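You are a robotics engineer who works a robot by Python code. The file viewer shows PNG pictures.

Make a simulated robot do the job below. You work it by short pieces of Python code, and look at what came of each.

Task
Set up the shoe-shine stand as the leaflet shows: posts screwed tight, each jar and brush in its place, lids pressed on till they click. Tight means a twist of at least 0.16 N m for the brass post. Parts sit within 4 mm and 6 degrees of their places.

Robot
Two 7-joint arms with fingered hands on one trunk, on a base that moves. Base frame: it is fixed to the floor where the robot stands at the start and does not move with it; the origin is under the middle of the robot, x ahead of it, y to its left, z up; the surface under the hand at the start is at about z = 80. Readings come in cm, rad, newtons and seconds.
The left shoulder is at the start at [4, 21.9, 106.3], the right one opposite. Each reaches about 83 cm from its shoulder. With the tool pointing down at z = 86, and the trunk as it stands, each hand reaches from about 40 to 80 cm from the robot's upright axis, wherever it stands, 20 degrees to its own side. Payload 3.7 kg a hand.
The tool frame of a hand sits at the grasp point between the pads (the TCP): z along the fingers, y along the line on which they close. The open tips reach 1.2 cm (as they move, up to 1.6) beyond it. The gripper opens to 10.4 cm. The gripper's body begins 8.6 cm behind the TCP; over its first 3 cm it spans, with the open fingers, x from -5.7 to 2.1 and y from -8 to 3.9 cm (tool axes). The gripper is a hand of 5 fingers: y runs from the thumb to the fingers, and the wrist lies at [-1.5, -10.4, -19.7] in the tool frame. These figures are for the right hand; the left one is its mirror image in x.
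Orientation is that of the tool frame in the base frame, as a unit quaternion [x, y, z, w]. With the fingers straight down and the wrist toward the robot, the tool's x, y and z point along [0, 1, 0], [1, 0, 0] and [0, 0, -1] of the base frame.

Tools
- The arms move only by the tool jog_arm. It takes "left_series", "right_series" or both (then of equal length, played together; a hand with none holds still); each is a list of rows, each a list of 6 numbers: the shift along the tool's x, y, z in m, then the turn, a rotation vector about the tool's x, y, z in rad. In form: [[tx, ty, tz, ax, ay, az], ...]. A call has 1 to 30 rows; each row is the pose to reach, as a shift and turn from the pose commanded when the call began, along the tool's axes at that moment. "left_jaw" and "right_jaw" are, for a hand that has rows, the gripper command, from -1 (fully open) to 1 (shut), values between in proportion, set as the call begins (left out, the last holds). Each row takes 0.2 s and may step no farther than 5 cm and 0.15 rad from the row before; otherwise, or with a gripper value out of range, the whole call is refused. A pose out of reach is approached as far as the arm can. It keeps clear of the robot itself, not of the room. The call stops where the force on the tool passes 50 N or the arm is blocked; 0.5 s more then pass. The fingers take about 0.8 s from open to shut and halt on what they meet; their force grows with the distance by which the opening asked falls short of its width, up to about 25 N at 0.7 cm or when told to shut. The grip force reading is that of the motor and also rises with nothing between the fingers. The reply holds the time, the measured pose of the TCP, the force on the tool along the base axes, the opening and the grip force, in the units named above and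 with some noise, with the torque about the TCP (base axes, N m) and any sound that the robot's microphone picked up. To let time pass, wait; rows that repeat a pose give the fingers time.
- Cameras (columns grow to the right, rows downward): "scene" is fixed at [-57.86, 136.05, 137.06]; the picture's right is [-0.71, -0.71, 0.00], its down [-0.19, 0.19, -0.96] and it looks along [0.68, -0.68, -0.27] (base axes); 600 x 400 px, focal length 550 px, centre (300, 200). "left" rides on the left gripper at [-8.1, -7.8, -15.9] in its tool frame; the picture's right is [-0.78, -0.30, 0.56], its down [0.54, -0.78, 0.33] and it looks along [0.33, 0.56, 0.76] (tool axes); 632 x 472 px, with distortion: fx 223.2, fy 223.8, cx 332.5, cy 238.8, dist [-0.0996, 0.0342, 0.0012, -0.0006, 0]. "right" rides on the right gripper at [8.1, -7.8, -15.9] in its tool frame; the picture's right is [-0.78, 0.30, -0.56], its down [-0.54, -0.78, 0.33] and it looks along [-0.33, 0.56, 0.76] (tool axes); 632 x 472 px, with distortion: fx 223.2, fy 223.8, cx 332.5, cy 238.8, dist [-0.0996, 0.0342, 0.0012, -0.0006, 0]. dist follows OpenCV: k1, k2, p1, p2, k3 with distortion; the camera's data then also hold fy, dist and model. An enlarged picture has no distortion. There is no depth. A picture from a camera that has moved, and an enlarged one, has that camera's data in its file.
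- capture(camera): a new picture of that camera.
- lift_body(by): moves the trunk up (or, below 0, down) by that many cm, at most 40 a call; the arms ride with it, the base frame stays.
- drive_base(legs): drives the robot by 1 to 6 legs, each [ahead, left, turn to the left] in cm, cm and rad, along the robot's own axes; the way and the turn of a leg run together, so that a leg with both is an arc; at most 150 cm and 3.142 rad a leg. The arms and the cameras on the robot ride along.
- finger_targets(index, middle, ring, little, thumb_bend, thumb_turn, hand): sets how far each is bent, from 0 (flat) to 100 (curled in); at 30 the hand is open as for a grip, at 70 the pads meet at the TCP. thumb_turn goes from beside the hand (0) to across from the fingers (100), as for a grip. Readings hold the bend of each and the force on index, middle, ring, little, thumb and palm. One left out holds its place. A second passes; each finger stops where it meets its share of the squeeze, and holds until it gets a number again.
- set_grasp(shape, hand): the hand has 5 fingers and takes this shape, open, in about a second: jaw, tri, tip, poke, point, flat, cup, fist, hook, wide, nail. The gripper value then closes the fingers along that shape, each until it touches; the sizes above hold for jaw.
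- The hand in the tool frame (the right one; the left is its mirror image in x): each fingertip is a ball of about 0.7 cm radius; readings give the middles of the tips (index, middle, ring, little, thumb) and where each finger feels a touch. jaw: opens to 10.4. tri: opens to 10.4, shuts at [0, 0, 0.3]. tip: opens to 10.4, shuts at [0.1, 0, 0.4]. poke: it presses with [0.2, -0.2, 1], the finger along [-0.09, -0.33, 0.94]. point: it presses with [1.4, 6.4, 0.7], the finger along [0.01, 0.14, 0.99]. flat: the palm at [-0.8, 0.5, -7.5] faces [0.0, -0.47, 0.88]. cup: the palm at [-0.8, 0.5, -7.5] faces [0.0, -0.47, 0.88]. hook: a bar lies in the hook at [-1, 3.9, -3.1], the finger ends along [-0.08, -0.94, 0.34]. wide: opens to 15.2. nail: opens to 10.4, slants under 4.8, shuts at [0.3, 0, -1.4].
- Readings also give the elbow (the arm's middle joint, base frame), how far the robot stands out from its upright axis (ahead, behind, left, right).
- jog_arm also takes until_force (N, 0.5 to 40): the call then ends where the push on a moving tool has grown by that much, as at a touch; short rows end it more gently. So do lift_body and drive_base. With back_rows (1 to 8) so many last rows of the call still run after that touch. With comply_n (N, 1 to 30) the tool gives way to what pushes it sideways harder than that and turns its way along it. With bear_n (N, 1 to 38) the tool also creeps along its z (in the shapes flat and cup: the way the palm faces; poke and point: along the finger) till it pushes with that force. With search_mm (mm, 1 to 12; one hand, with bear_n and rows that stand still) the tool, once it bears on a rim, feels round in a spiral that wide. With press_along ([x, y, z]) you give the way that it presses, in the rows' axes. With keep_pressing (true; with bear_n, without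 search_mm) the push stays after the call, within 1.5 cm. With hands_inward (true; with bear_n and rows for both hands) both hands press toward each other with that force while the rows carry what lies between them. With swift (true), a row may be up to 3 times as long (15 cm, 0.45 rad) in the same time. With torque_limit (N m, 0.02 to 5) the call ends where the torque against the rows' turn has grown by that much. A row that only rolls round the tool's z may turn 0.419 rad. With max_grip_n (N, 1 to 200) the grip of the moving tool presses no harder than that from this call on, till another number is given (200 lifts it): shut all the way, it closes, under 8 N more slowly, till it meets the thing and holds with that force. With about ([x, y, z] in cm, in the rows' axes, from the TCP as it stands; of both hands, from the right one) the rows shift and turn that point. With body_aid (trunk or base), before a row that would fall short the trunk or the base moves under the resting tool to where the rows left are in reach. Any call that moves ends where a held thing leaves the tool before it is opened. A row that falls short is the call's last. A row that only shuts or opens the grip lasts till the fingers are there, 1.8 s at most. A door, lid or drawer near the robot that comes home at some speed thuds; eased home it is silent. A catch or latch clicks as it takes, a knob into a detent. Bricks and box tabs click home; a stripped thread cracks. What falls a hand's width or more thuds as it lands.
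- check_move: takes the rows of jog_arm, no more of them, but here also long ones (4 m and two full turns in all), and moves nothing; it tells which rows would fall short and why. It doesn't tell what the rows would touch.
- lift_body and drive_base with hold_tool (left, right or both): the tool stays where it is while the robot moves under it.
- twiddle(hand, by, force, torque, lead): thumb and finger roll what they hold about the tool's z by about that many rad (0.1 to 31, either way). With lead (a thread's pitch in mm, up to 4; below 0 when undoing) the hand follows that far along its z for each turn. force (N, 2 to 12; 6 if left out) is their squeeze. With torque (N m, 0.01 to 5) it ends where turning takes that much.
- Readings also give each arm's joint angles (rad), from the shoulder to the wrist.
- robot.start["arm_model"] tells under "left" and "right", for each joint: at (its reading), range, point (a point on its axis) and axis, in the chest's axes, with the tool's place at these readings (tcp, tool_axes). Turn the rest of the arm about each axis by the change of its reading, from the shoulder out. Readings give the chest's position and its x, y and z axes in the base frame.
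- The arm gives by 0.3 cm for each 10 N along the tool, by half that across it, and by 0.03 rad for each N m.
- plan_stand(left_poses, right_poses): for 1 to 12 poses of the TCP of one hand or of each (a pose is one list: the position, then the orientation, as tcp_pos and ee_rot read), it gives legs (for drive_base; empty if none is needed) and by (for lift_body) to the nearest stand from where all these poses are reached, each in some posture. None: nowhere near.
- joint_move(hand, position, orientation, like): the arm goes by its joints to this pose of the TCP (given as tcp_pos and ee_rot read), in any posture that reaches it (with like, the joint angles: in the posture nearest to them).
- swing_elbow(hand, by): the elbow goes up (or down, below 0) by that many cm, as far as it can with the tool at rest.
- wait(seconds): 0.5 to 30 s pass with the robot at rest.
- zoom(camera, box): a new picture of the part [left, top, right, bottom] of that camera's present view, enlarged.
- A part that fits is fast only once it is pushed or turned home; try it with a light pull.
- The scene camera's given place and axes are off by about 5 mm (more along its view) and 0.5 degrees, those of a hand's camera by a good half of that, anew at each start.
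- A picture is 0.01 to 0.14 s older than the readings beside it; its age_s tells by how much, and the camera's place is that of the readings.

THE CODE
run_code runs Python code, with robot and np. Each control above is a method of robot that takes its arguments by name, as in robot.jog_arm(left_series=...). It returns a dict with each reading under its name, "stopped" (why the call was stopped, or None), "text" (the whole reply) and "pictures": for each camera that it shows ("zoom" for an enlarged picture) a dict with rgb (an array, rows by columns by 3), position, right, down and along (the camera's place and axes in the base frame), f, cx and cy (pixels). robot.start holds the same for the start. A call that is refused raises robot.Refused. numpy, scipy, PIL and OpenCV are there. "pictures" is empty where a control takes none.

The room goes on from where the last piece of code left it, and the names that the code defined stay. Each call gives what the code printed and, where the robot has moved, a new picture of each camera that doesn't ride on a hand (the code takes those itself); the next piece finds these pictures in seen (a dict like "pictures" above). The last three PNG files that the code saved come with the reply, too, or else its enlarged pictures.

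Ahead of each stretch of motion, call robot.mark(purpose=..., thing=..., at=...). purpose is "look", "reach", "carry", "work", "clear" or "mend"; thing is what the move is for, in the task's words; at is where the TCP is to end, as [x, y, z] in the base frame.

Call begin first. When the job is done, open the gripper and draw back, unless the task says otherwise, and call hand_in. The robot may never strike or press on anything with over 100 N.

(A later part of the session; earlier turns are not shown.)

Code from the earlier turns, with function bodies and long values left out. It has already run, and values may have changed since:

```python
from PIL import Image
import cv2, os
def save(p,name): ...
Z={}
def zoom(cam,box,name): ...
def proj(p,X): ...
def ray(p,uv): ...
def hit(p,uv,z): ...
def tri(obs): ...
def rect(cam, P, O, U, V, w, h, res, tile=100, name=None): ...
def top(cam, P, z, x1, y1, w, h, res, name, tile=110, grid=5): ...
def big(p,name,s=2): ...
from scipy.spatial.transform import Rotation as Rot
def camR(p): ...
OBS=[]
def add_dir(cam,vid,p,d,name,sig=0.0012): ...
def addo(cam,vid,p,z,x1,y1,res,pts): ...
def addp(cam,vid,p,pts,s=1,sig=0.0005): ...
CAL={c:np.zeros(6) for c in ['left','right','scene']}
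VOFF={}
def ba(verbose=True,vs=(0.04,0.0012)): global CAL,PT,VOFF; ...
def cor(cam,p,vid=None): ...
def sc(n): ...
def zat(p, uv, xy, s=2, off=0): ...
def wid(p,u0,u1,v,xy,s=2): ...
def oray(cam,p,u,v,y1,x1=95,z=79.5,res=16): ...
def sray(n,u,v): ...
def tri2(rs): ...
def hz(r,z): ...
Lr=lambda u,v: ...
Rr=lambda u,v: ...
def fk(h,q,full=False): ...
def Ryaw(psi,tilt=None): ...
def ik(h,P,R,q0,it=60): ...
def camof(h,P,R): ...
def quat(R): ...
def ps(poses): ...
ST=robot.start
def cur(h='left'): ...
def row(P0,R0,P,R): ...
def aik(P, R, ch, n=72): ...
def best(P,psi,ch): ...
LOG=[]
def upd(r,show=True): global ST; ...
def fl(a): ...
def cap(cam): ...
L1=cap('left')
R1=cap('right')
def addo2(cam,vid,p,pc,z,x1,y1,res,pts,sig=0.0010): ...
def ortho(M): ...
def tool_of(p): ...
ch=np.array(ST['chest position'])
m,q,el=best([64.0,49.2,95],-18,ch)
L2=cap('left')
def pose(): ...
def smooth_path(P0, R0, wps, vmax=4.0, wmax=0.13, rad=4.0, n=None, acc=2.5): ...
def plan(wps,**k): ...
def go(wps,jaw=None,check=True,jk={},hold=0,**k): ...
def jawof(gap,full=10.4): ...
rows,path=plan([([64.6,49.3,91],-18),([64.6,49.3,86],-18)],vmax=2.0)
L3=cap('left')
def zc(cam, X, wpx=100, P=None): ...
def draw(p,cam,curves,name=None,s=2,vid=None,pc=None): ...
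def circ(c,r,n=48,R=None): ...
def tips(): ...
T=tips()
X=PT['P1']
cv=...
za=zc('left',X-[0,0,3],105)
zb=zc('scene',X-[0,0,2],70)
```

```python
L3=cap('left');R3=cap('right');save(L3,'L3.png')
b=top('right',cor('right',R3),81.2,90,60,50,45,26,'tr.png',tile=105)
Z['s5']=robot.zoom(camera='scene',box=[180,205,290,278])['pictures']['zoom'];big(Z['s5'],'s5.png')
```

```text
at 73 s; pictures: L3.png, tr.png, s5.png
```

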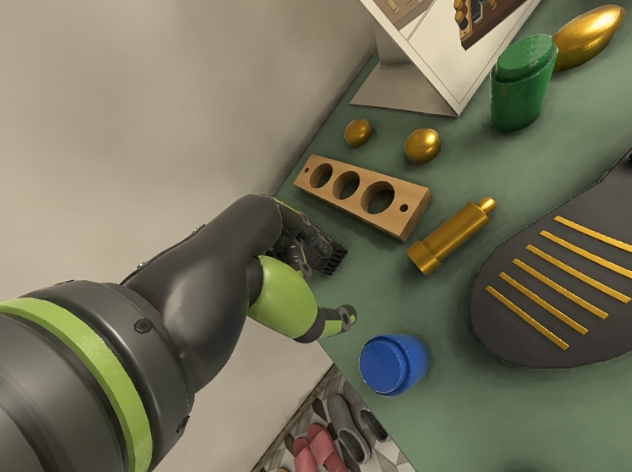

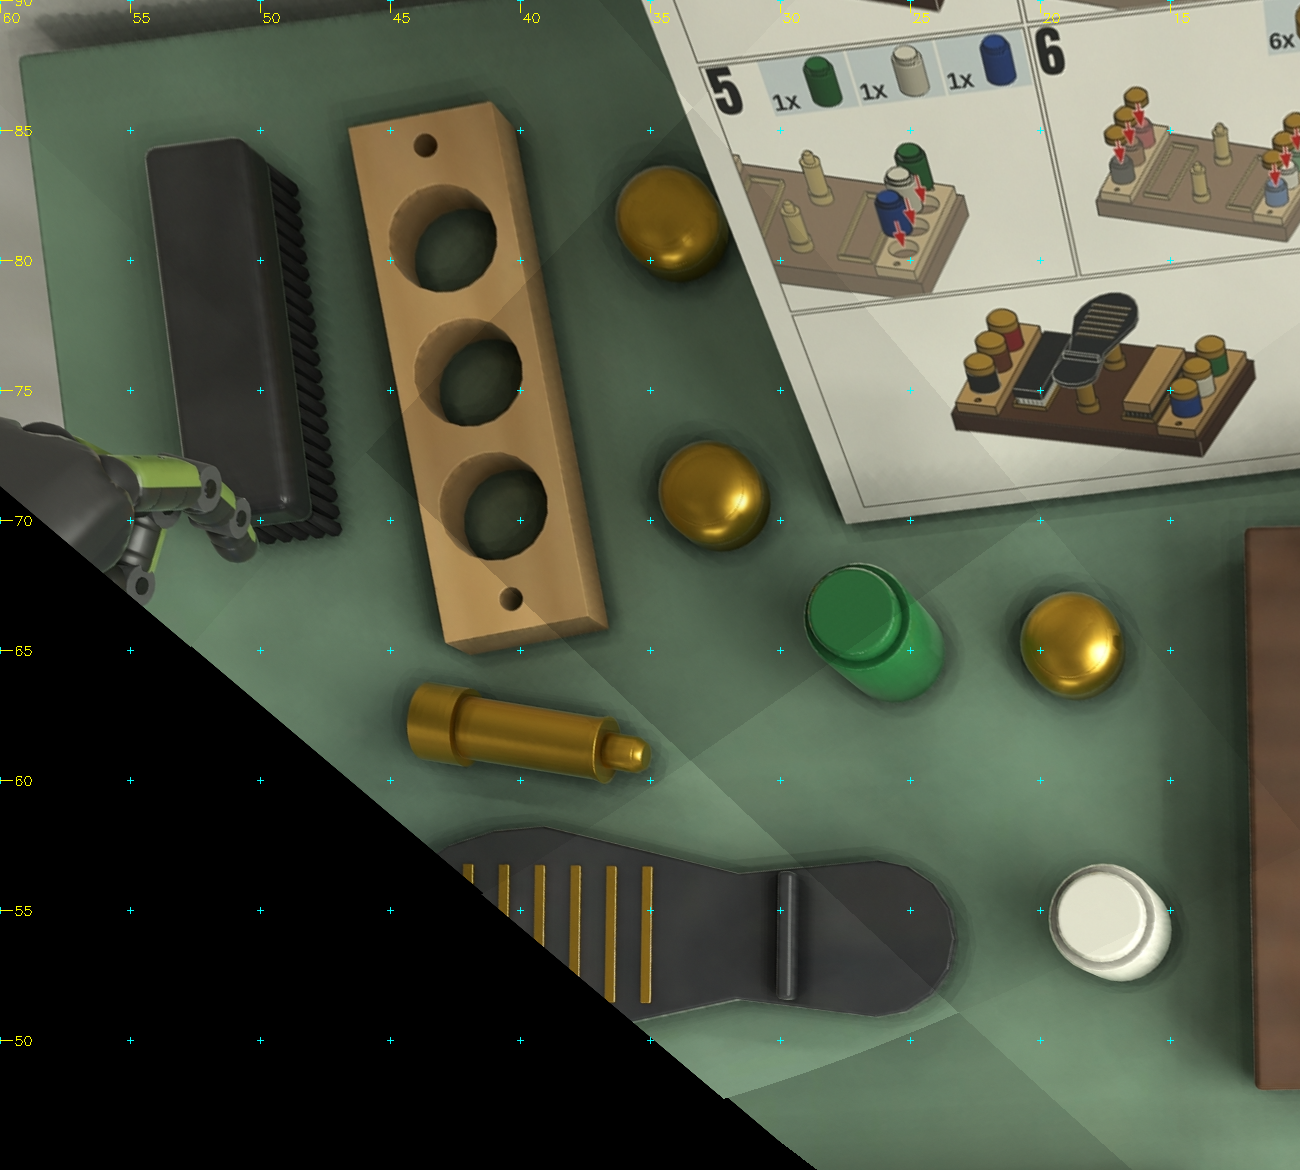

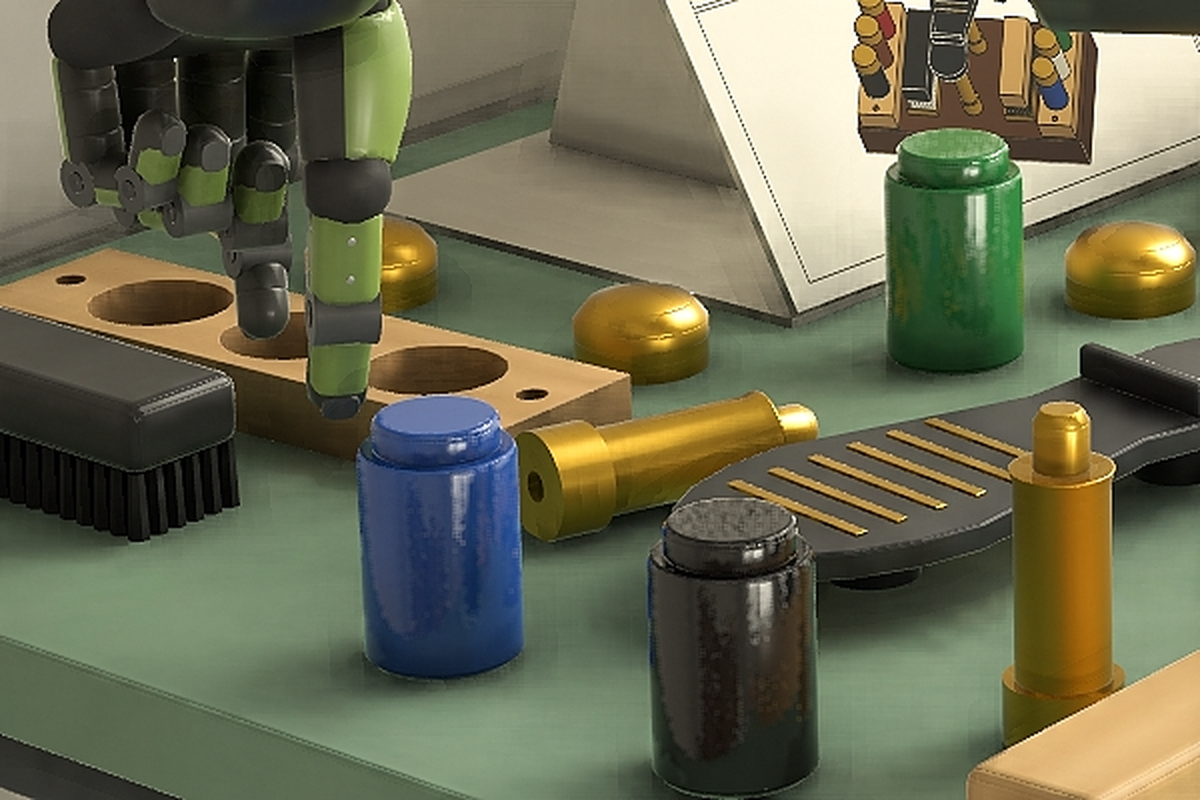

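```python
def lray(p,uv,s=2,cam='left'): q=cor(cam,p); return q['position'],ray(q,np.array(uv,float)/s)
def oray2(cam,p,uv,z,x1,y1,res): q=cor(cam,p); d=np.array([x1-uv[1]/res,y1-uv[0]/res,z])-q['position']; return q['position'],d/np.linalg.norm(d)
P,R=pose()
X,e=tri2([lray(za,(243,330)),oray2('right',R3,(141,586),81.2,90,60,26)]); print('middle DIP hinge (tool)',R.T@(X-P),e)
r_=lray(zb,(520,312),cam='scene'); 
zl=zc('left',[61.6,40,81.3],130); big(zl,'a.png')
zr=zc('right',[61.6,40,81.3],60); big(zr,'b.png')
zh=zc('left',P+R@np.array([0,1,-2]),110); draw(zh,'left',[(P+R@np.array([0,0,z]),(255,0,0)) for z in (0,-1,-2,-3)],'c.png')
```

```text
middle DIP hinge (tool) [ 1.1   1.02 -2.05] [0.03 0.03]
at 73 s; pictures: a.png, b.png, c.png
```

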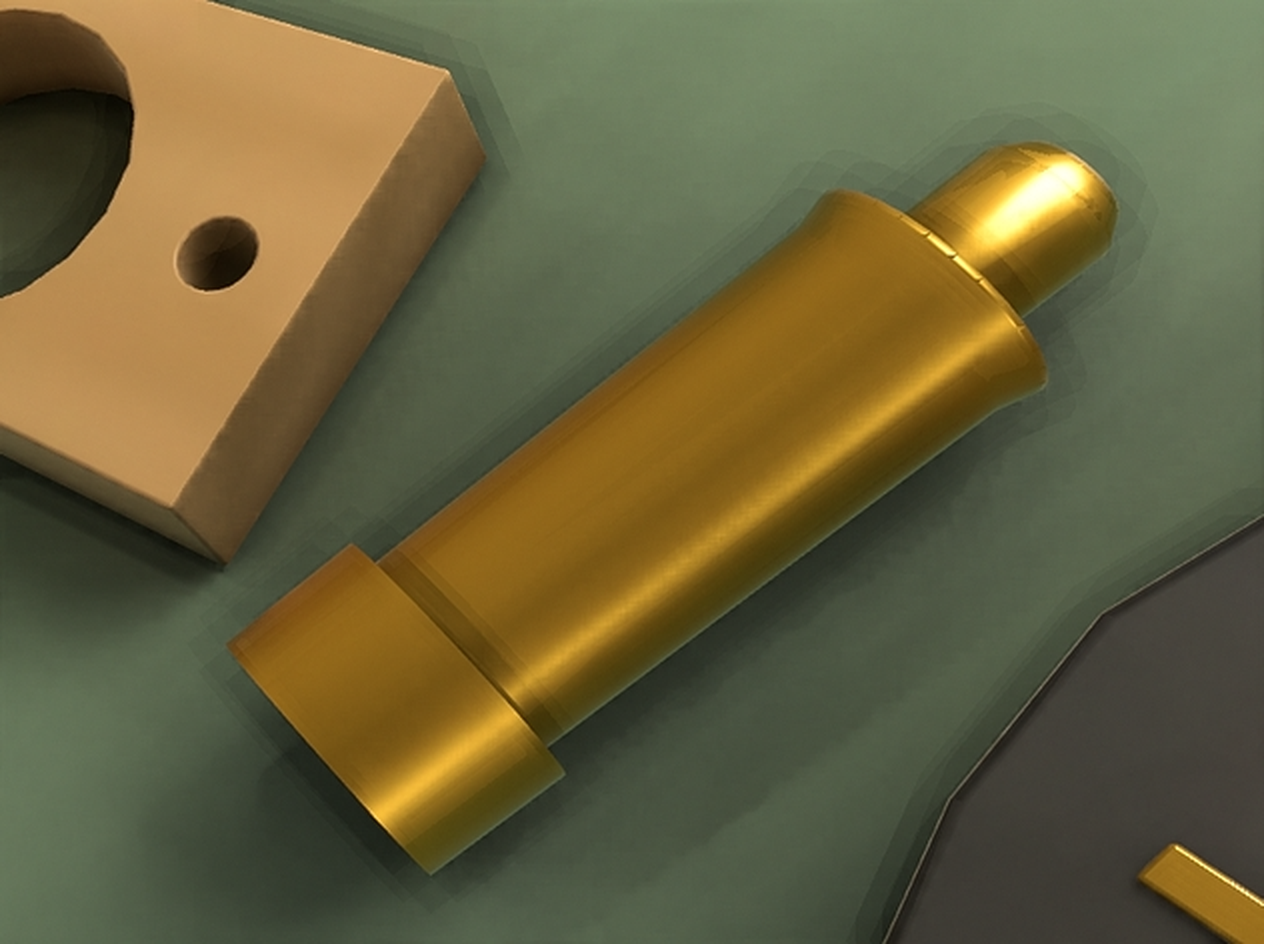

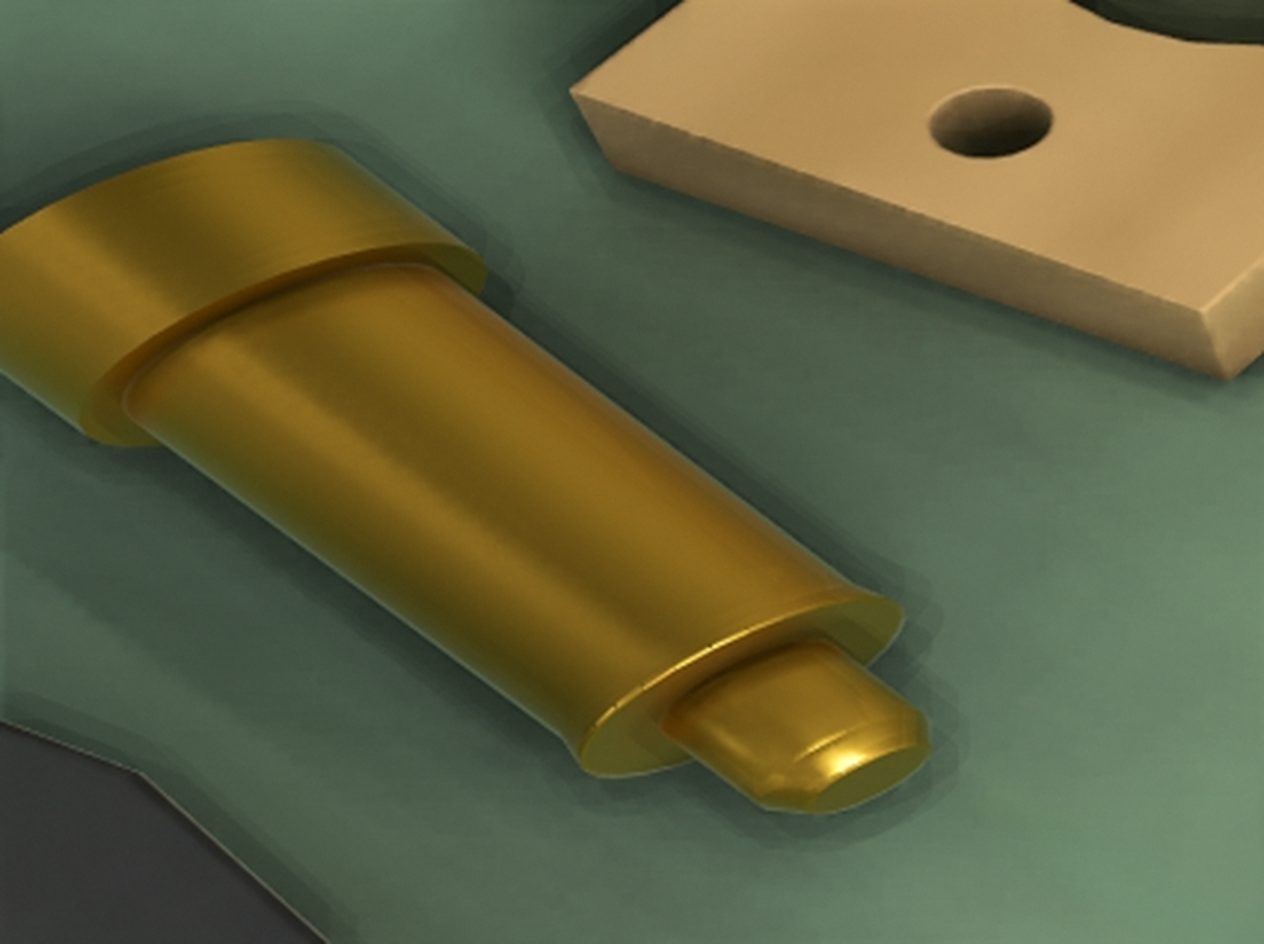

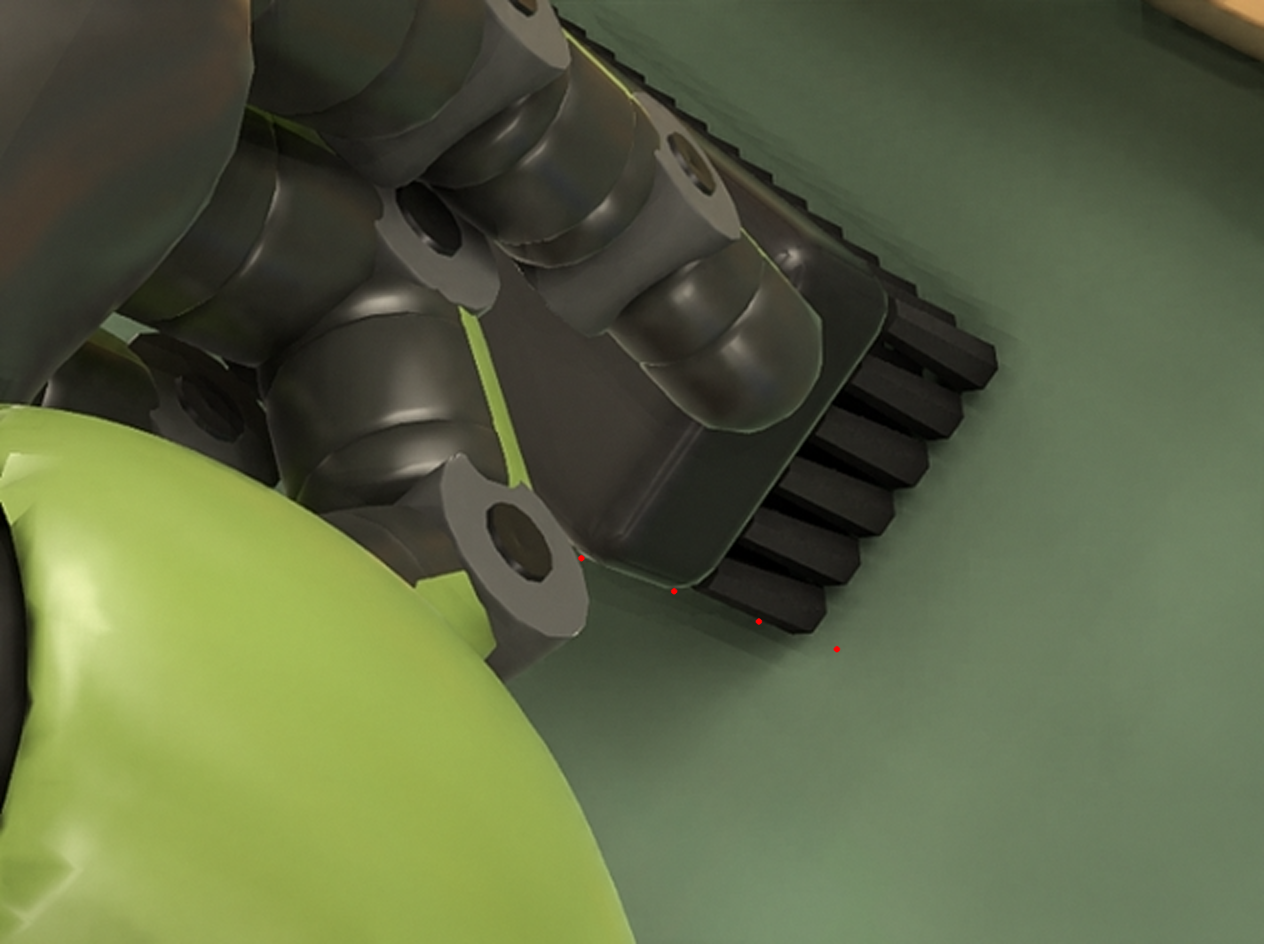

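```python
from scipy.ndimage import map_coordinates, gaussian_filter, gaussian_filter1d
def samp(q,X,blur=1.0):
    key='_b%g'%blur
    if key not in q: q[key]=gaussian_filter(np.asarray(q['rgb']).astype(float),(blur,blur,0))
    uv=proj(q,X)-0.5; return np.stack([map_coordinates(q[key][...,c],[uv[...,1],uv[...,0]],order=1,mode='nearest') for c in range(3)],-1)
def fitcirc(q,X,r,search=0.45,rtol=0.06,arc=None,step=0.02):
    # horizontal circle near X in corrected zoom q: Hough-like search on radial gradient
    X=np.asarray(X,float); h=r+search+rtol+0.3; res=0.0125 if r<1 else 0.02; g=np.arange(-h,h,res); gx,gy=np.meshgrid(g,g,indexing='ij')
    im=samp(q,X+np.stack([gx,gy,0*gx],-1)); im=np.sqrt(im+8); Gx=np.gradient(im,axis=0);Gy=np.gradient(im,axis=1)
    a=np.linspace(0,2*np.pi,90,endpoint=False) if arc is None else np.radians(np.linspace(arc[0],arc[1],70)); ca,sa=np.cos(a),np.sin(a)
    def score(cx,cy,rr):
        i=(cx[...,None]+rr[...,None]*ca+h)/res;j=(cy[...,None]+rr[...,None]*sa+h)/res
        v=sum((map_coordinates(Gx[...,c],[i,j],order=1)*ca+map_coordinates(Gy[...,c],[i,j],order=1)*sa)**2 for c in range(3))
        return (v**0.3).mean(-1)
    s=np.arange(-search,search+1e-6,0.04); cx,cy,rr=np.meshgrid(s,s,np.unique(r+np.array([-rtol,-rtol/2,0,rtol/2,rtol])),indexing='ij'); S=score(cx,cy,rr); k=np.unravel_index(S.argmax(),S.shape); c=np.array([cx[k],cy[k],rr[k]])
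    s=np.arange(-.04,.041,0.008); cx,cy,rr=np.meshgrid(c[0]+s,c[1]+s,c[2]+(s if rtol else np.zeros(1)),indexing='ij'); S2=score(cx,cy,rr); k=np.unravel_index(S2.argmax(),S2.shape)
    return X+[cx[k],cy[k],0],rr[k],S2.max()/np.median(S)
RAD=dict(RBf=.46,RBn=.46,RAl=.46,RAr=.46,green=1.58,white=1.58,blue=1.58,brown=1.58,red=1.58,black=1.58)
def feats(cam,vid,names,add=True,out='f.png'):
    P=cap(cam); th=[]
    for n in names:
        X=PT[n]; r=RAD[n]; pc=cor(cam,P); uv=proj(pc,circ(X,r+0.8)); w=max(np.ptp(uv[:,0]),np.ptp(uv[:,1])*1.34,50)
        z=zc(cam,X,w*1.1,P); q=cor(cam,z); c,rr,sc_=fitcirc(q,X,r,rtol=0.08); print(n,c,c-X,'r %.2f sc %.1f'%(rr,sc_))
        th.append(cv2.resize(draw(z,cam,[(circ(c,rr),(255,0,0))],s=1),(420,314)))
        if add: d=c-q['position']; OBS.append((cam,vid,np.array(P['position'],float),camR(P),camR(q).T@d/np.linalg.norm(d),n,0.0004))
    while len(th)%3: th.append(th[0]*0)
    Image.fromarray(np.vstack([np.hstack(th[i:i+3]) for i in range(0,len(th),3)])).save(out)
feats('left','L3',['RBf','RBn','green','blue'],out='a.png')
feats('right','R3',['RBf','RBn','green','white','brown','RAr'],out='b.png')
```

```text
RBf [83.51 43.86 82.27] [0.06 0.12 0.  ] r 0.43 sc 2.0
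RBn [66.   40.46 82.27] [-0.16  0.02  0.  ] r 0.44 sc 8.4
green [64.42 26.78 86.64] [-0.28  0.47  0.  ] r 1.46 sc 2.9
blue [56.76 50.3  86.64] [-0.01 -0.31  0.  ] r 1.55 sc 3.6
RBf [83.23 43.88 82.27] [-0.22  0.14  0.  ] r 0.44 sc 6.0
RBn [66.03 40.63 82.27] [-0.13  0.2   0.  ] r 0.44 sc 6.2
green [64.46 26.39 86.64] [-0.23  0.08  0.  ] r 1.61 sc 2.9
white [53.61 17.47 86.64] [-0.27  0.01  0.  ] r 1.58 sc 2.8
brown [39.16  7.36 86.64] [-0.3   0.04  0.  ] r 1.61 sc 3.8
RAr [40.8  15.4  82.27] [-0.28  0.1   0.  ] r 0.44 sc 6.8
at 73 s; pictures: a.png, b.png
```

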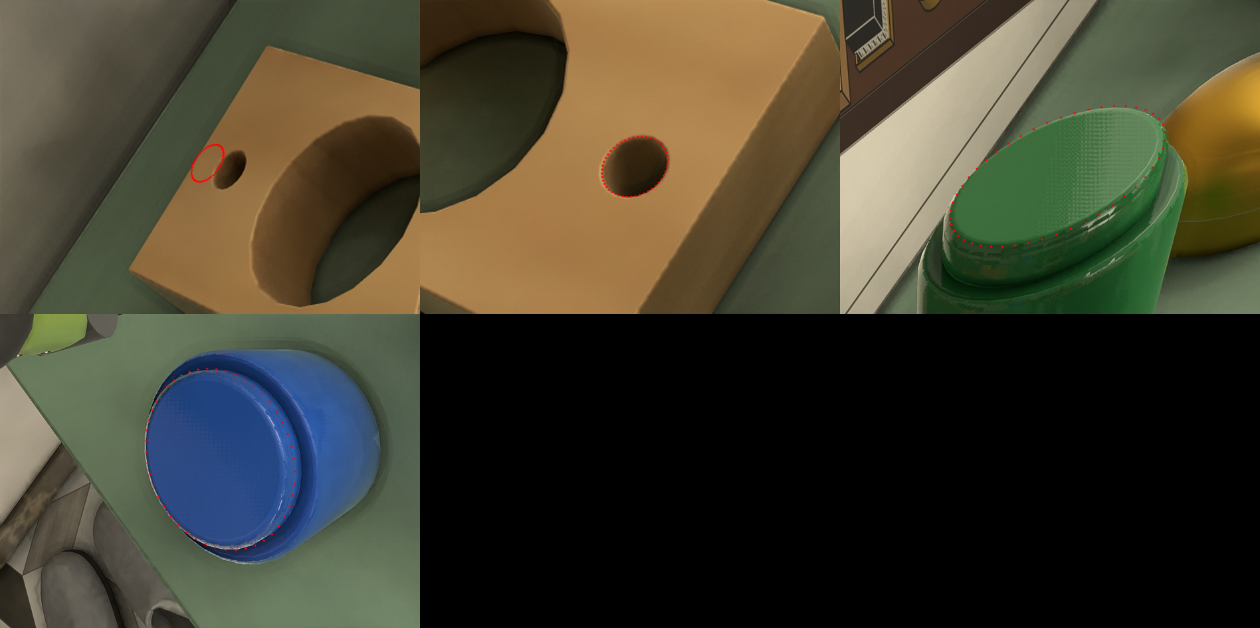

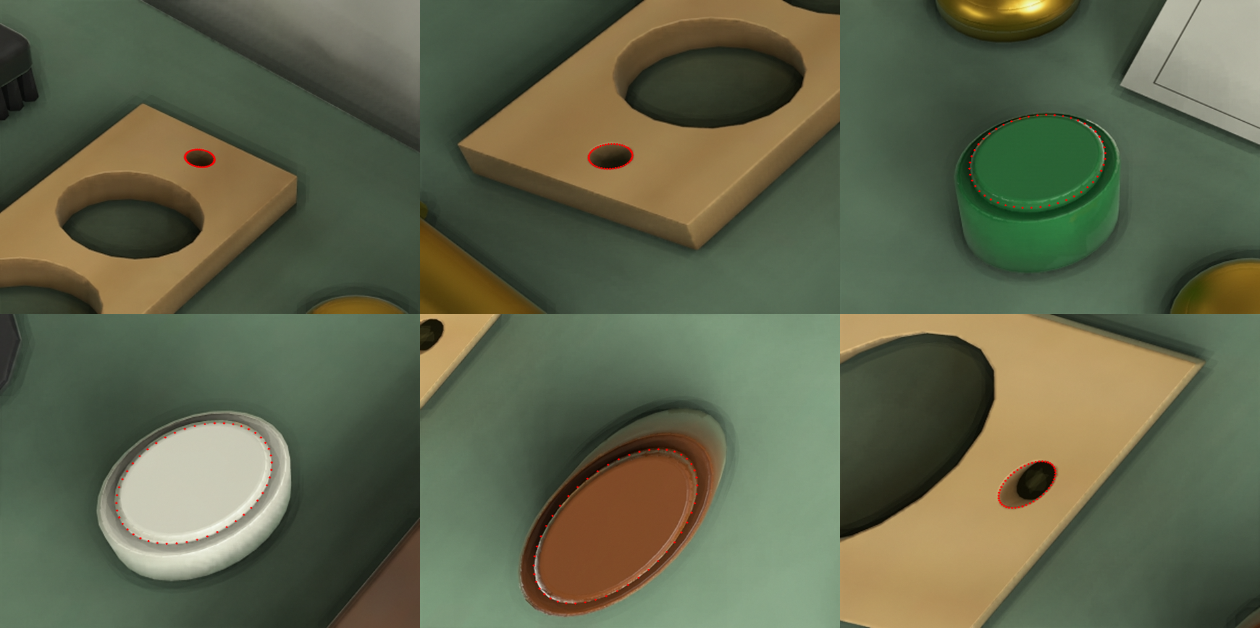

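```python
np.set_printoptions(precision=4)
R4=cap('right');L4=cap('left')
for p in (R1,R3,R4,L3,L4): print(p['position'],p['along'],p['right'],p['age_s'])
print(np.degrees(Rot.from_matrix(camR(R3)@camR(R1).T).as_rotvec()))
g1=cv2.cvtColor(R1['rgb'],cv2.COLOR_RGB2GRAY).astype(np.float32);g3=cv2.cvtColor(R3['rgb'],cv2.COLOR_RGB2GRAY).astype(np.float32)
for n in ('white','sF','pNR','RBf'):
    a,b=proj(cor('right',R1),PT[n]),proj(cor('right',R3),PT[n]); u,v=a.astype(int); s=np.s_[max(v-24,0):v+24,max(u-24,0):u+24]
    print(n,'pred',b-a,'seen',cv2.phaseCorrelate(g1[s].copy(),g3[s].copy(),cv2.createHanningWindow(g1[s].shape[::-1],cv2.CV_32F)))
for l in LOG: print(l['clock'],l['chest position'],l['chest axes'][2],l['right_tcp_pos'],l['robot x, y, heading'])
np.set_printoptions(precision=2)
```

```text
[ 48.16   8.22 152.1 ] [ 0.7183 -0.2692 -0.6416] [ 0.26   -0.7515  0.6063] 0.109
[ 48.17   8.22 152.1 ] [ 0.7183 -0.2692 -0.6416] [ 0.26   -0.7515  0.6063] 0.101
[ 48.17   8.22 152.1 ] [ 0.7183 -0.2692 -0.6416] [ 0.26   -0.7515  0.6063] 0.101
[ 54.19  43.9  102.26] [ 0.6333  0.1438 -0.7605] [-0.524  -0.6435 -0.5581] 0.086
[ 54.19  43.9  102.26] [ 0.6333  0.1438 -0.7605] [-0.524  -0.6435 -0.5581] 0.086
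[ 0.     -0.0013  0.0017]
white pred [-0.049  0.052] seen ((-0.04970973663074929, 0.06885052192219376), 1.005033999060591)
sF pred [-0.0225  0.0433] seen ((-0.4575987195121378, 0.4626640006337652), 0.9100426907340685)
pNR pred [-0.0239  0.0604] seen ((-0.1431870989652495, 0.06822667057395648), 0.9194328190965785)
RBf pred [-0.029  0.023] seen ((-0.04124011518815607, 0.09114950574942426), 1.008161875522799)
2.4 [0.38, 0.08, 121.35] [0.0024, 0.0014, 1.0] [58.23, -6.39, 124.28] [0.07, 0.62, -0.001]
4.7 [0.21, 0.18, 121.22] [0.0018, 0.0015, 1.0] [52.54, 0.93, 137.95] [0.07, 0.62, -0.001]
6.3 [7.52, 0.31, 121.16] [0.0044, 0.0016, 1.0] [59.86, 1.17, 137.73] [6.63, -0.39, -0.002]
7.2 [7.06, 0.19, 121.28] [0.0014, 0.0017, 1.0] [59.55, 0.99, 137.96] [6.6, -0.39, -0.001]
49.3 [7.3, 0.25, 121.44] [0.0026, 0.002, 1.0] [59.48, 1.07, 137.96] [6.59, -0.39, -0.001]
73.5 [7.32, 0.24, 121.44] [0.0027, 0.0019, 1.0] [59.5, 1.06, 137.96] [6.59, -0.39, -0.001]
at 73 s; pictures: none, as the robot has not moved
```

```python
OBS[:]=[o for o in OBS if o[1] not in ('L1','R1','L2') and not (o[1]=='L3' and o[5]!='RBn') and not (o[1]=='R3' and o[5] in('green','white','brown'))]
addo('left','L1',L1,84,90,60,18,dict(pFL=(937,392),pNL=(945,720),sF=(1205,450),sN=(1210,654),pFR=(1478,379),green=(610,429),white=(779,634),brown=(970,908),blue=(152,577),RBf=(307,132),RBn=(364,436),RAl=(500,894),RAr=(807,878),P1=(159,424),P2=(273,862),RAc=(825,828)))
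addo('right','R1',R1,84,90,60,18,dict(pFL=(928,398),pNL=(935,722),sF=(1192,457),sN=(1197,658),pFR=(1459,387),pNR=(1465,712),green=(605,436),white=(769,639),brown=(957,908),red=(1268,866),RBf=(319,126),RBn=(376,428),RAr=(815,869),RAc=(836,819)))
addo('left','L2',L2,84,90,60,26,dict(green=(935,621),blue=(229,852),RBf=(428,209),RBn=(509,634),P1=(258,609)))
OBS[:]=[o for o in OBS if not (o[1]=='R0' and o[5]=='RAc')]
ba(vs=(0.015,0.0003))
def rect(cam,P,O,U,V,w,h,res,tile=100,name=None):
    P=cor(cam,P)
    uu,vv=np.meshgrid((np.arange(int(w*res))+.5)/res,(np.arange(int(h*res))+.5)/res)
    X=np.asarray(O,float)+uu[...,None]*np.asarray(U,float)+vv[...,None]*np.asarray(V,float)
    px=proj(P,X); H,W=P['rgb'].shape[:2]
    d=X-P['position']; zz=d@P['along']; r=np.hypot(d@P['right'],d@P['down'])/np.maximum(zz,1e-6)
    ok=(px[...,0]>=0)&(px[...,0]<W)&(px[...,1]>=0)&(px[...,1]<H)&(zz>0)&(r<2.2)
    out=np.zeros(X.shape[:2]+(3,),np.uint8); tw=tile; th=tile*H/W
    if not ok.any(): return out
    x0,y0=px[ok].min(0); x1,y1=px[ok].max(0); sw,sh=tw*0.8,th*0.8
    for i in range(int(np.ceil((x1-x0)/sw))):
        for j in range(int(np.ceil((y1-y0)/sh))):
            m=ok&(px[...,0]>=x0+i*sw)&(px[...,0]<=x0+(i+1)*sw)&(px[...,1]>=y0+j*sh)&(px[...,1]<=y0+(j+1)*sh)
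            if not m.any(): continue
            l=np.clip(x0+i*sw-0.1*tw,0,W-tw); t=np.clip(y0+j*sh-0.1*th,0,H-th)
            z=cor(cam,robot.zoom(camera=cam,box=[float(l),float(t),float(l+tw),float(t+th)])['pictures']['zoom'])
            q=(proj(z,X)-0.5).astype(np.float32); im=cv2.remap(np.asarray(z['rgb']),q[...,0],q[...,1],cv2.INTER_LINEAR); out[m]=im[m]
    if name: Image.fromarray(out).save(name)
    return out
feats('left','L3',['RBf','green','blue'],out='a.png',add=False)
```

```text
left [0.08 0.27 0.26] [-0.13  0.03  0.13]
right [-0.07 -0.15 -0.41] [-0.03 -0.25 -0.16]
scene [ 0.12 -0.08  0.34] [0.35 0.39 0.02]
P1 [64.17 49.17 88.54] [0.15 0.15 0.2 ] L0:0.05 S:0.07 L1:0.09 L2:0.03
P2 [41.77 43.39 88.54] [0.15 0.16 0.2 ] S:0.01 L1:0.01
RAc [43.84 14.09 82.06] [0.13 0.15 0.2 ] L0:0.03 S:0.03 L1:0.07 R1:0.09
RAl [40.09 32.75 82.06] [0.14 0.15 0.2 ] L0:0.01 S:0.03 L1:0.03
RAr [41.   15.19 82.06] [0.13 0.15 0.2 ] L0:0.01 S:0.03 R3:0.01 L1:0.01 R1:0.04
RBf [83.47 43.72 82.06] [0.15 0.15 0.2 ] L0:0.03 R0:0.05 S:0.03 R3:0.01 L1:0.06 R1:0.05 L2:0.02
RBn [66.18 40.4  82.06] [0.14 0.15 0.2 ] L0:0.07 S:0.05 L3:0.01 R3:0.04 L1:0.06 R1:0.08 L2:0.04
blue [56.83 50.67 86.37] [0.14 0.15 0.2 ] L0:0.02 S:0.01 L1:0.16 L2:0.02
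brown [39.4   7.16 86.38] [0.13 0.15 0.2 ] L0:0.04 R0:0.02 S:0.09 L1:0.07 R1:0.03
green [64.73 26.27 86.37] [0.13 0.15 0.2 ] L0:0.02 R0:0.08 S:0.01 L1:0.00 R1:0.08 L2:0.04
pFL [66.95  8.8  85.92] [0.14 0.14 0.22] L0:0.04 R0:0.04 S:0.03 L1:0.08 R1:0.02
pFR [ 67.59 -19.92  85.92] [0.15 0.16 0.22] L0:0.03 R0:0.02 S:0.01 L1:0.09 R1:0.05
pNL [49.4   8.34 85.92] [0.13 0.15 0.22] L0:0.03 R0:0.06 S:0.05 L1:0.07 R1:0.03
pNR [ 50.06 -20.36  85.92] [0.14 0.17 0.22] R0:0.01 S:0.03 R1:0.02
red [41.78 -9.58 86.37] [0.14 0.16 0.2 ] R0:0.05 S:0.09 R1:0.08
sF [63.94 -5.58 85.52] [0.14 0.15 0.23] L0:0.04 R0:0.03 S:0.05 L1:0.07 R1:0.04
sN [52.98 -5.89 85.52] [0.13 0.15 0.23] L0:0.04 R0:0.01 S:0.07 L1:0.05 R1:0.03
white [53.86 17.36 86.37] [0.13 0.14 0.2 ] L0:0.02 R0:0.03 S:0.01 L1:0.04 R1:0.05
RBf [83.24 43.66 82.06] [-0.23 -0.06  0.  ] r 0.43 sc 6.5
green [64.6  26.33 86.37] [-0.12  0.06  0.  ] r 1.54 sc 2.3
blue [56.76 50.5  86.37] [-0.07 -0.17  0.  ] r 1.58 sc 3.1
at 73 s; pictures: a.png
```

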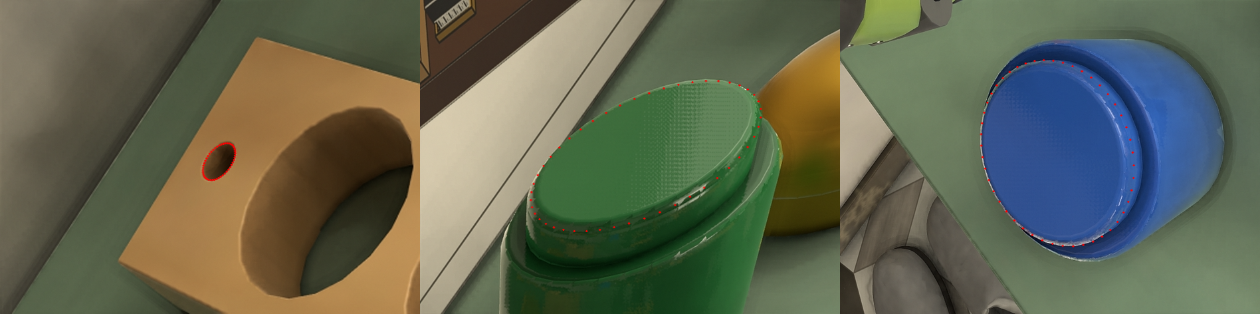

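```python
feats('left','L3',['RBf'],out='a.png'); ba(False,vs=(0.04,0.0008)); print(CAL,PT['RBn'],PT['RBf'],PT['P1'],PT['sF'])
ZT=PT['RBn'][2]-2.0; print('table',ZT)
def pl(p,uv,z,cam='left',s=2): return hit(cor(cam,p),np.array(uv,float)/s,z)
za_=ZT+1.38
b0=(pl(zl,(229,648),za_)+pl(zl,(431,874),za_))/2; c0=(pl(zl,(352,544),za_)+pl(zl,(565,772),za_))/2; s0=(pl(zl,(828,194),za_-.07)+pl(zl,(1046,383),za_-.07))/2
e0=pl(zr,(866,782),ZT+1.28,'right'); print(b0,c0,s0,e0)
ax_=(s0-b0)/np.linalg.norm(s0-b0); print(ax_,np.degrees(np.arctan2(ax_[1],ax_[0])),np.linalg.norm(s0-b0))
def frame_from_axis(a):
    x=np.cross([0,0,1.],a) if abs(a[2])<0.9 else np.cross([0,1.,0],a); x/=np.linalg.norm(x); return np.stack([x,np.cross(a,x),a],1)
def postcurves(b,a):
    Rm=frame_from_axis(a); return [(circ(b+a*h,r,40,Rm),(255,0,0)) for h,r in ((0,1.4),(1.5,1.4),(7.0,1.3),(8.2,.7),(8.5,.45))]
draw(zl,'left',postcurves(b0,ax_),'a.png');draw(zr,'right',postcurves(b0,ax_),'b.png')
```

```text
RBf [83.24 43.66 82.06] [-0.23 -0.06  0.  ] r 0.43 sc 6.5
{'left': array([ 0.13,  0.27,  0.21, -0.  ,  0.  ,  0.  ]), 'right': array([-0.01, -0.13, -0.39, -0.  , -0.  , -0.  ]), 'scene': array([ 0.11, -0.04,  0.17,  0.01,  0.01,  0.  ])} [66.26 40.36 81.96] [83.54 43.67 81.96] [64.19 49.12 88.48] [63.97 -5.71 85.43]
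table 79.96217435733341
[61.67 43.76 81.34] [61.45 42.17 81.34] [60.59 36.8  81.27] [60.39 35.47 81.24]
[-0.15 -0.99 -0.01] -98.85453923599893 7.045409490443074
at 73 s; pictures: a.png, b.png
```

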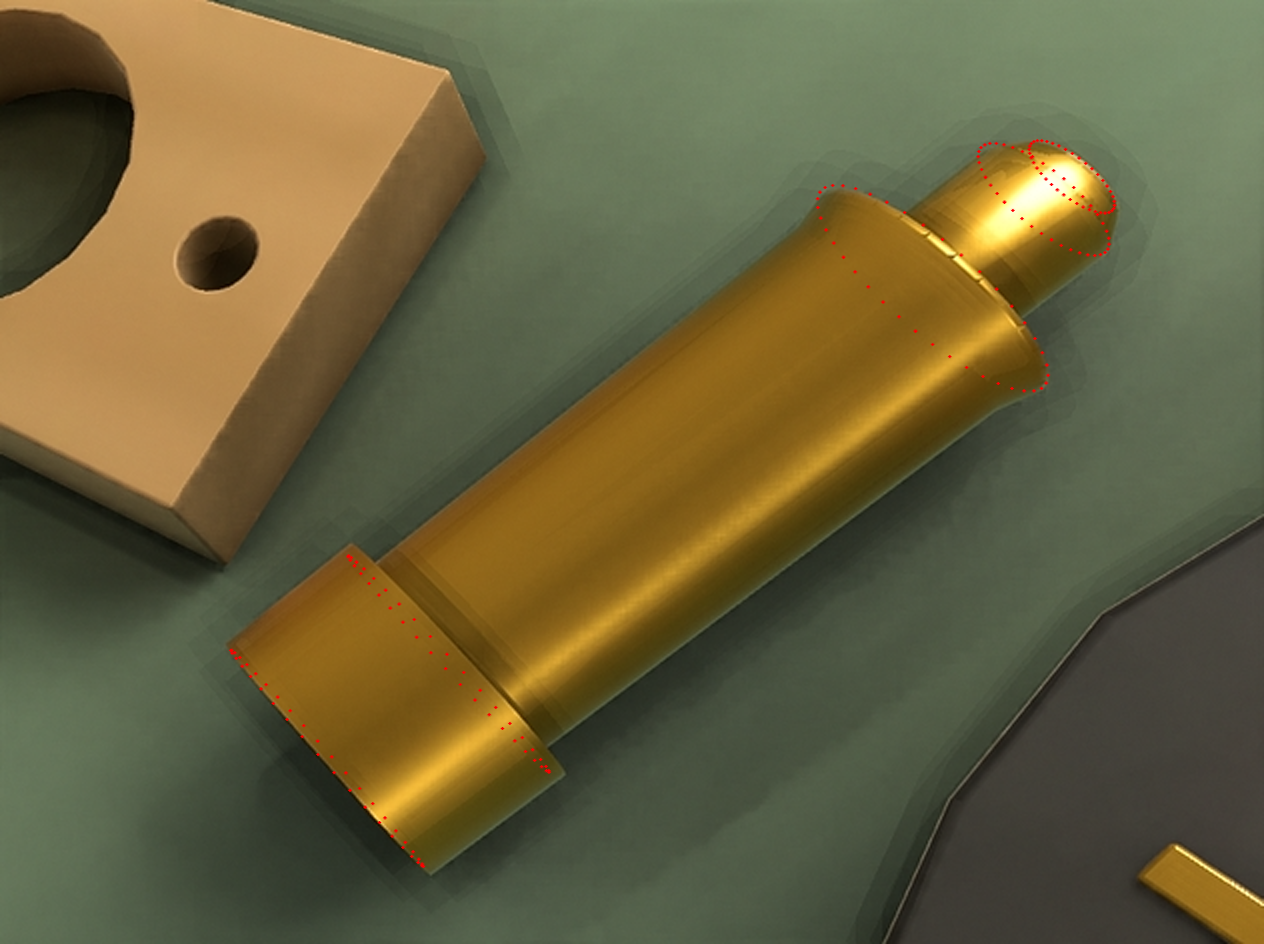

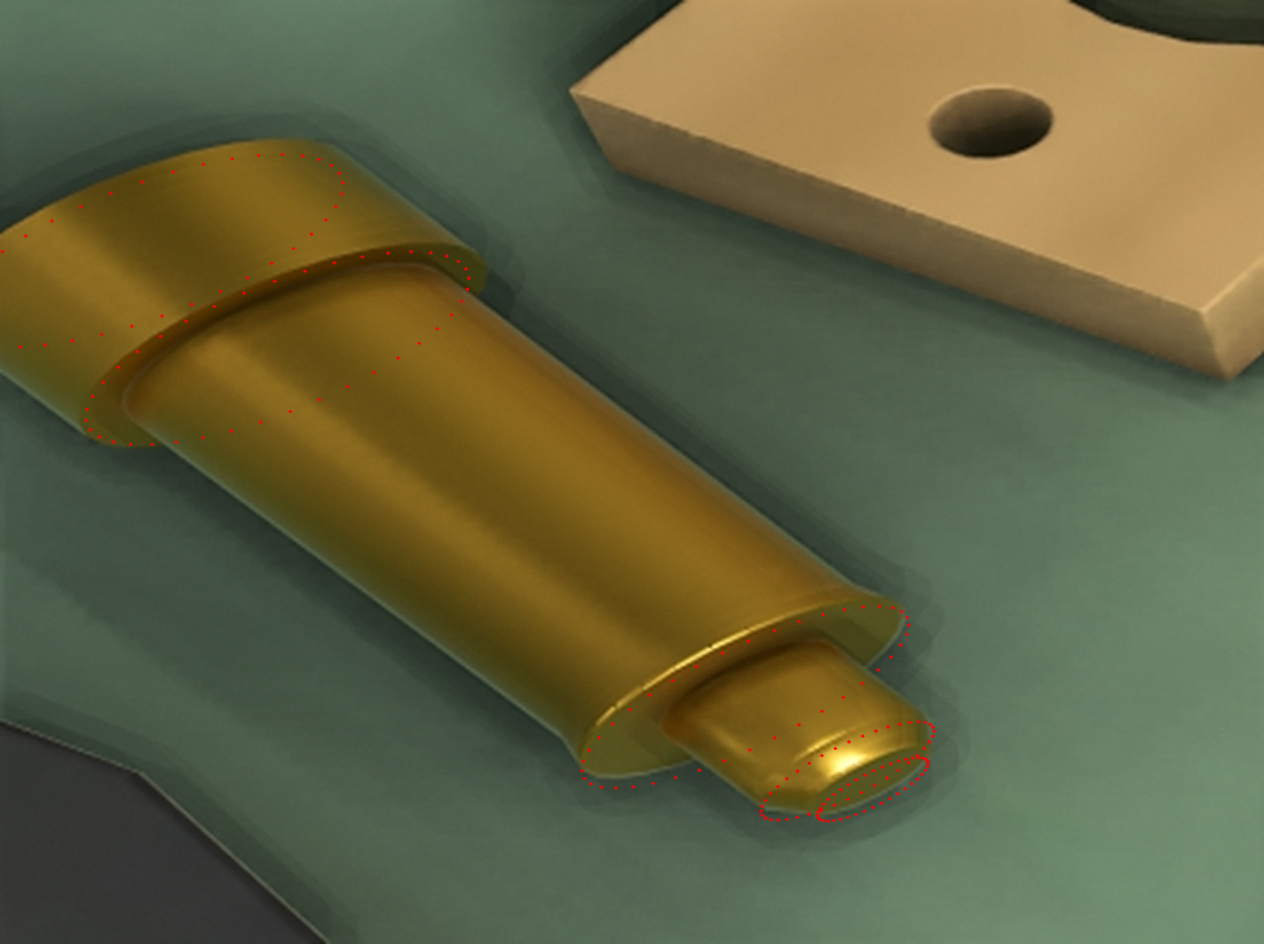

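```python
ZT=79.97
G=b0+7.77*ax_; psi=-8.85; yv=Ryaw(psi)[:,1]; G=G+0.2*yv; print(G)
robot.mark(purpose='mend',thing='brass post that tipped over: stand it up',at=[float(G[0]),float(G[1]),81.7])
go([([G[0]+0.3,G[1]+1.5,86.2],psi),([G[0],G[1],84.0],psi)],jaw=jawof(2.9),vmax=3.0,rad=3)
T=tips(); print(ST['left_fingertips'],pose()[0])
def tipc(T): return [(T[0],(0,255,255)),(T[4],(0,255,255)),(circ(T[0],0.7,16),(0,255,255)),(circ(T[4],0.7,16),(0,255,255))]
low=T.copy(); low[:,2]=81.25
za=zc('left',G+[0,1,1],125); draw(za,'left',postcurves(b0,ax_)+tipc(T)+[(circ(low[0],0.7,16),(0,255,0)),(circ(low[4],0.7,16),(0,255,0))],'a.png')
zb=zc('scene',G+[0,1,2],70); draw(zb,'scene',postcurves(b0,ax_)+tipc(T),'b.png')
```

```text
[60.67 36.06 81.26]
t 75.4 tcp [60.95 35.8  84.07] psi -8.6 zax [-0.2  0. ] F [-0.2, -0.3, 1.3] T [-0.01, -0.01, -0.03] gap 2.62 ff [0.1, 0.0, 0.0, 0.1, 0.0, 0.0] stop: None
   >> left joints allow a turn about the tool's z of: [1.571, -2.618]
[[0.11, 2.2, 0.41], [0.93, -0.39, -4.7], [2.49, -0.7, -5.51], [3.66, -0.8, -6.11], [-0.03, -2.2, 0.33]] [60.76 35.96 83.97]
at 75 s; pictures: scene, a.png, b.png
```

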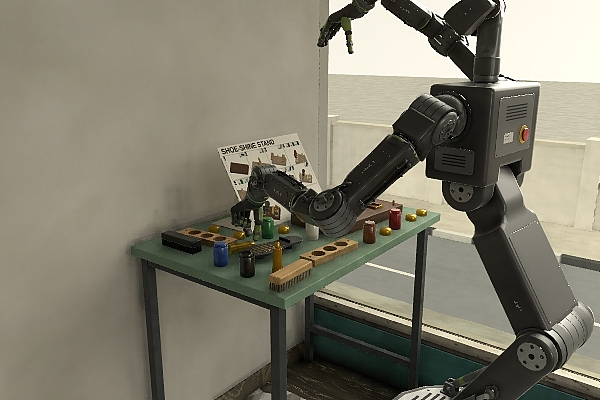

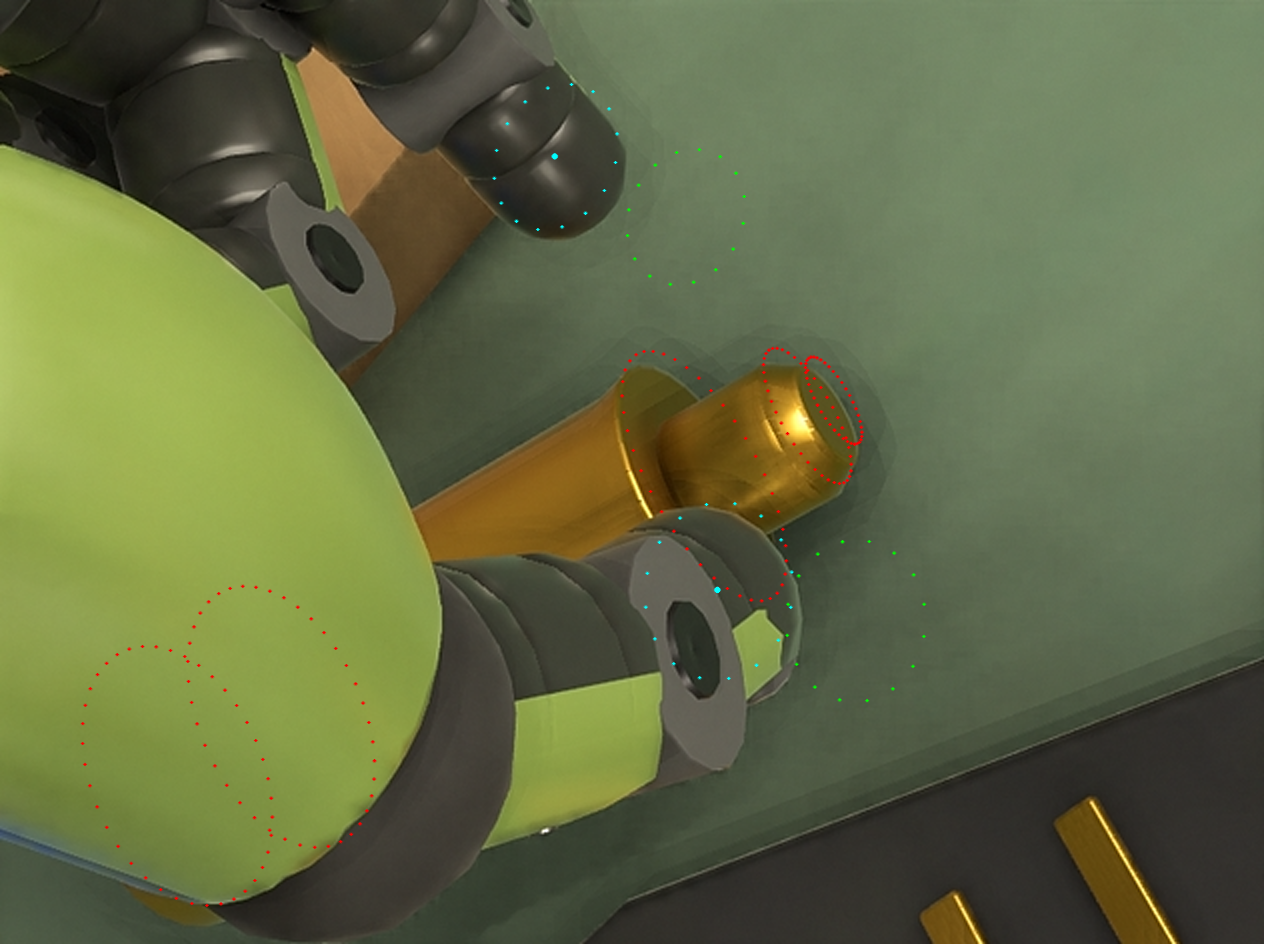

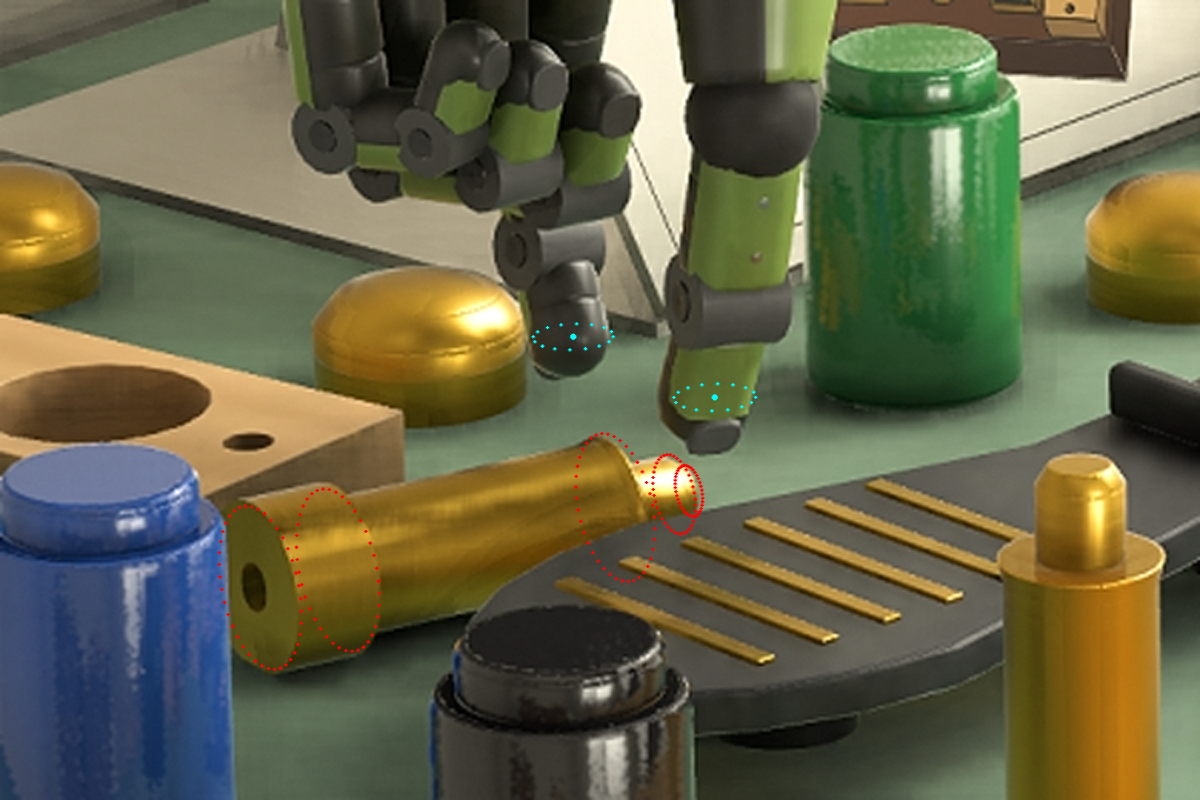

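```python
go([([60.58,36.10,81.68],psi)],vmax=0.8,jk=dict(until_force=2.5))
T=tips(); print(T[[0,4]],pose()[0])
za=zc('left',G+[0,1,0.5],110); draw(za,'left',postcurves(b0,ax_)+tipc(T),'a.png')
zb=zc('right',G+[0,1,1],50); draw(zb,'right',postcurves(b0,ax_)+tipc(T),'b.png')
```

```text
t 77.0 tcp [60.76 36.13 81.68] psi -8.6 zax [-0.2  0. ] F [-0.1, -0.2, -0.5] T [-0.01, -0.03, 0.0] gap 2.62 ff [0.0, 0.0, 0.0, 0.0, 0.0, 0.1] stop: None
   >> left joints allow a turn about the tool's z of: [1.396, -2.618]
[[62.88 36.04 81.38]
 [58.51 36.57 81.46]] [60.69 36.26 81.79]
at 77 s; pictures: scene, a.png, b.png
```

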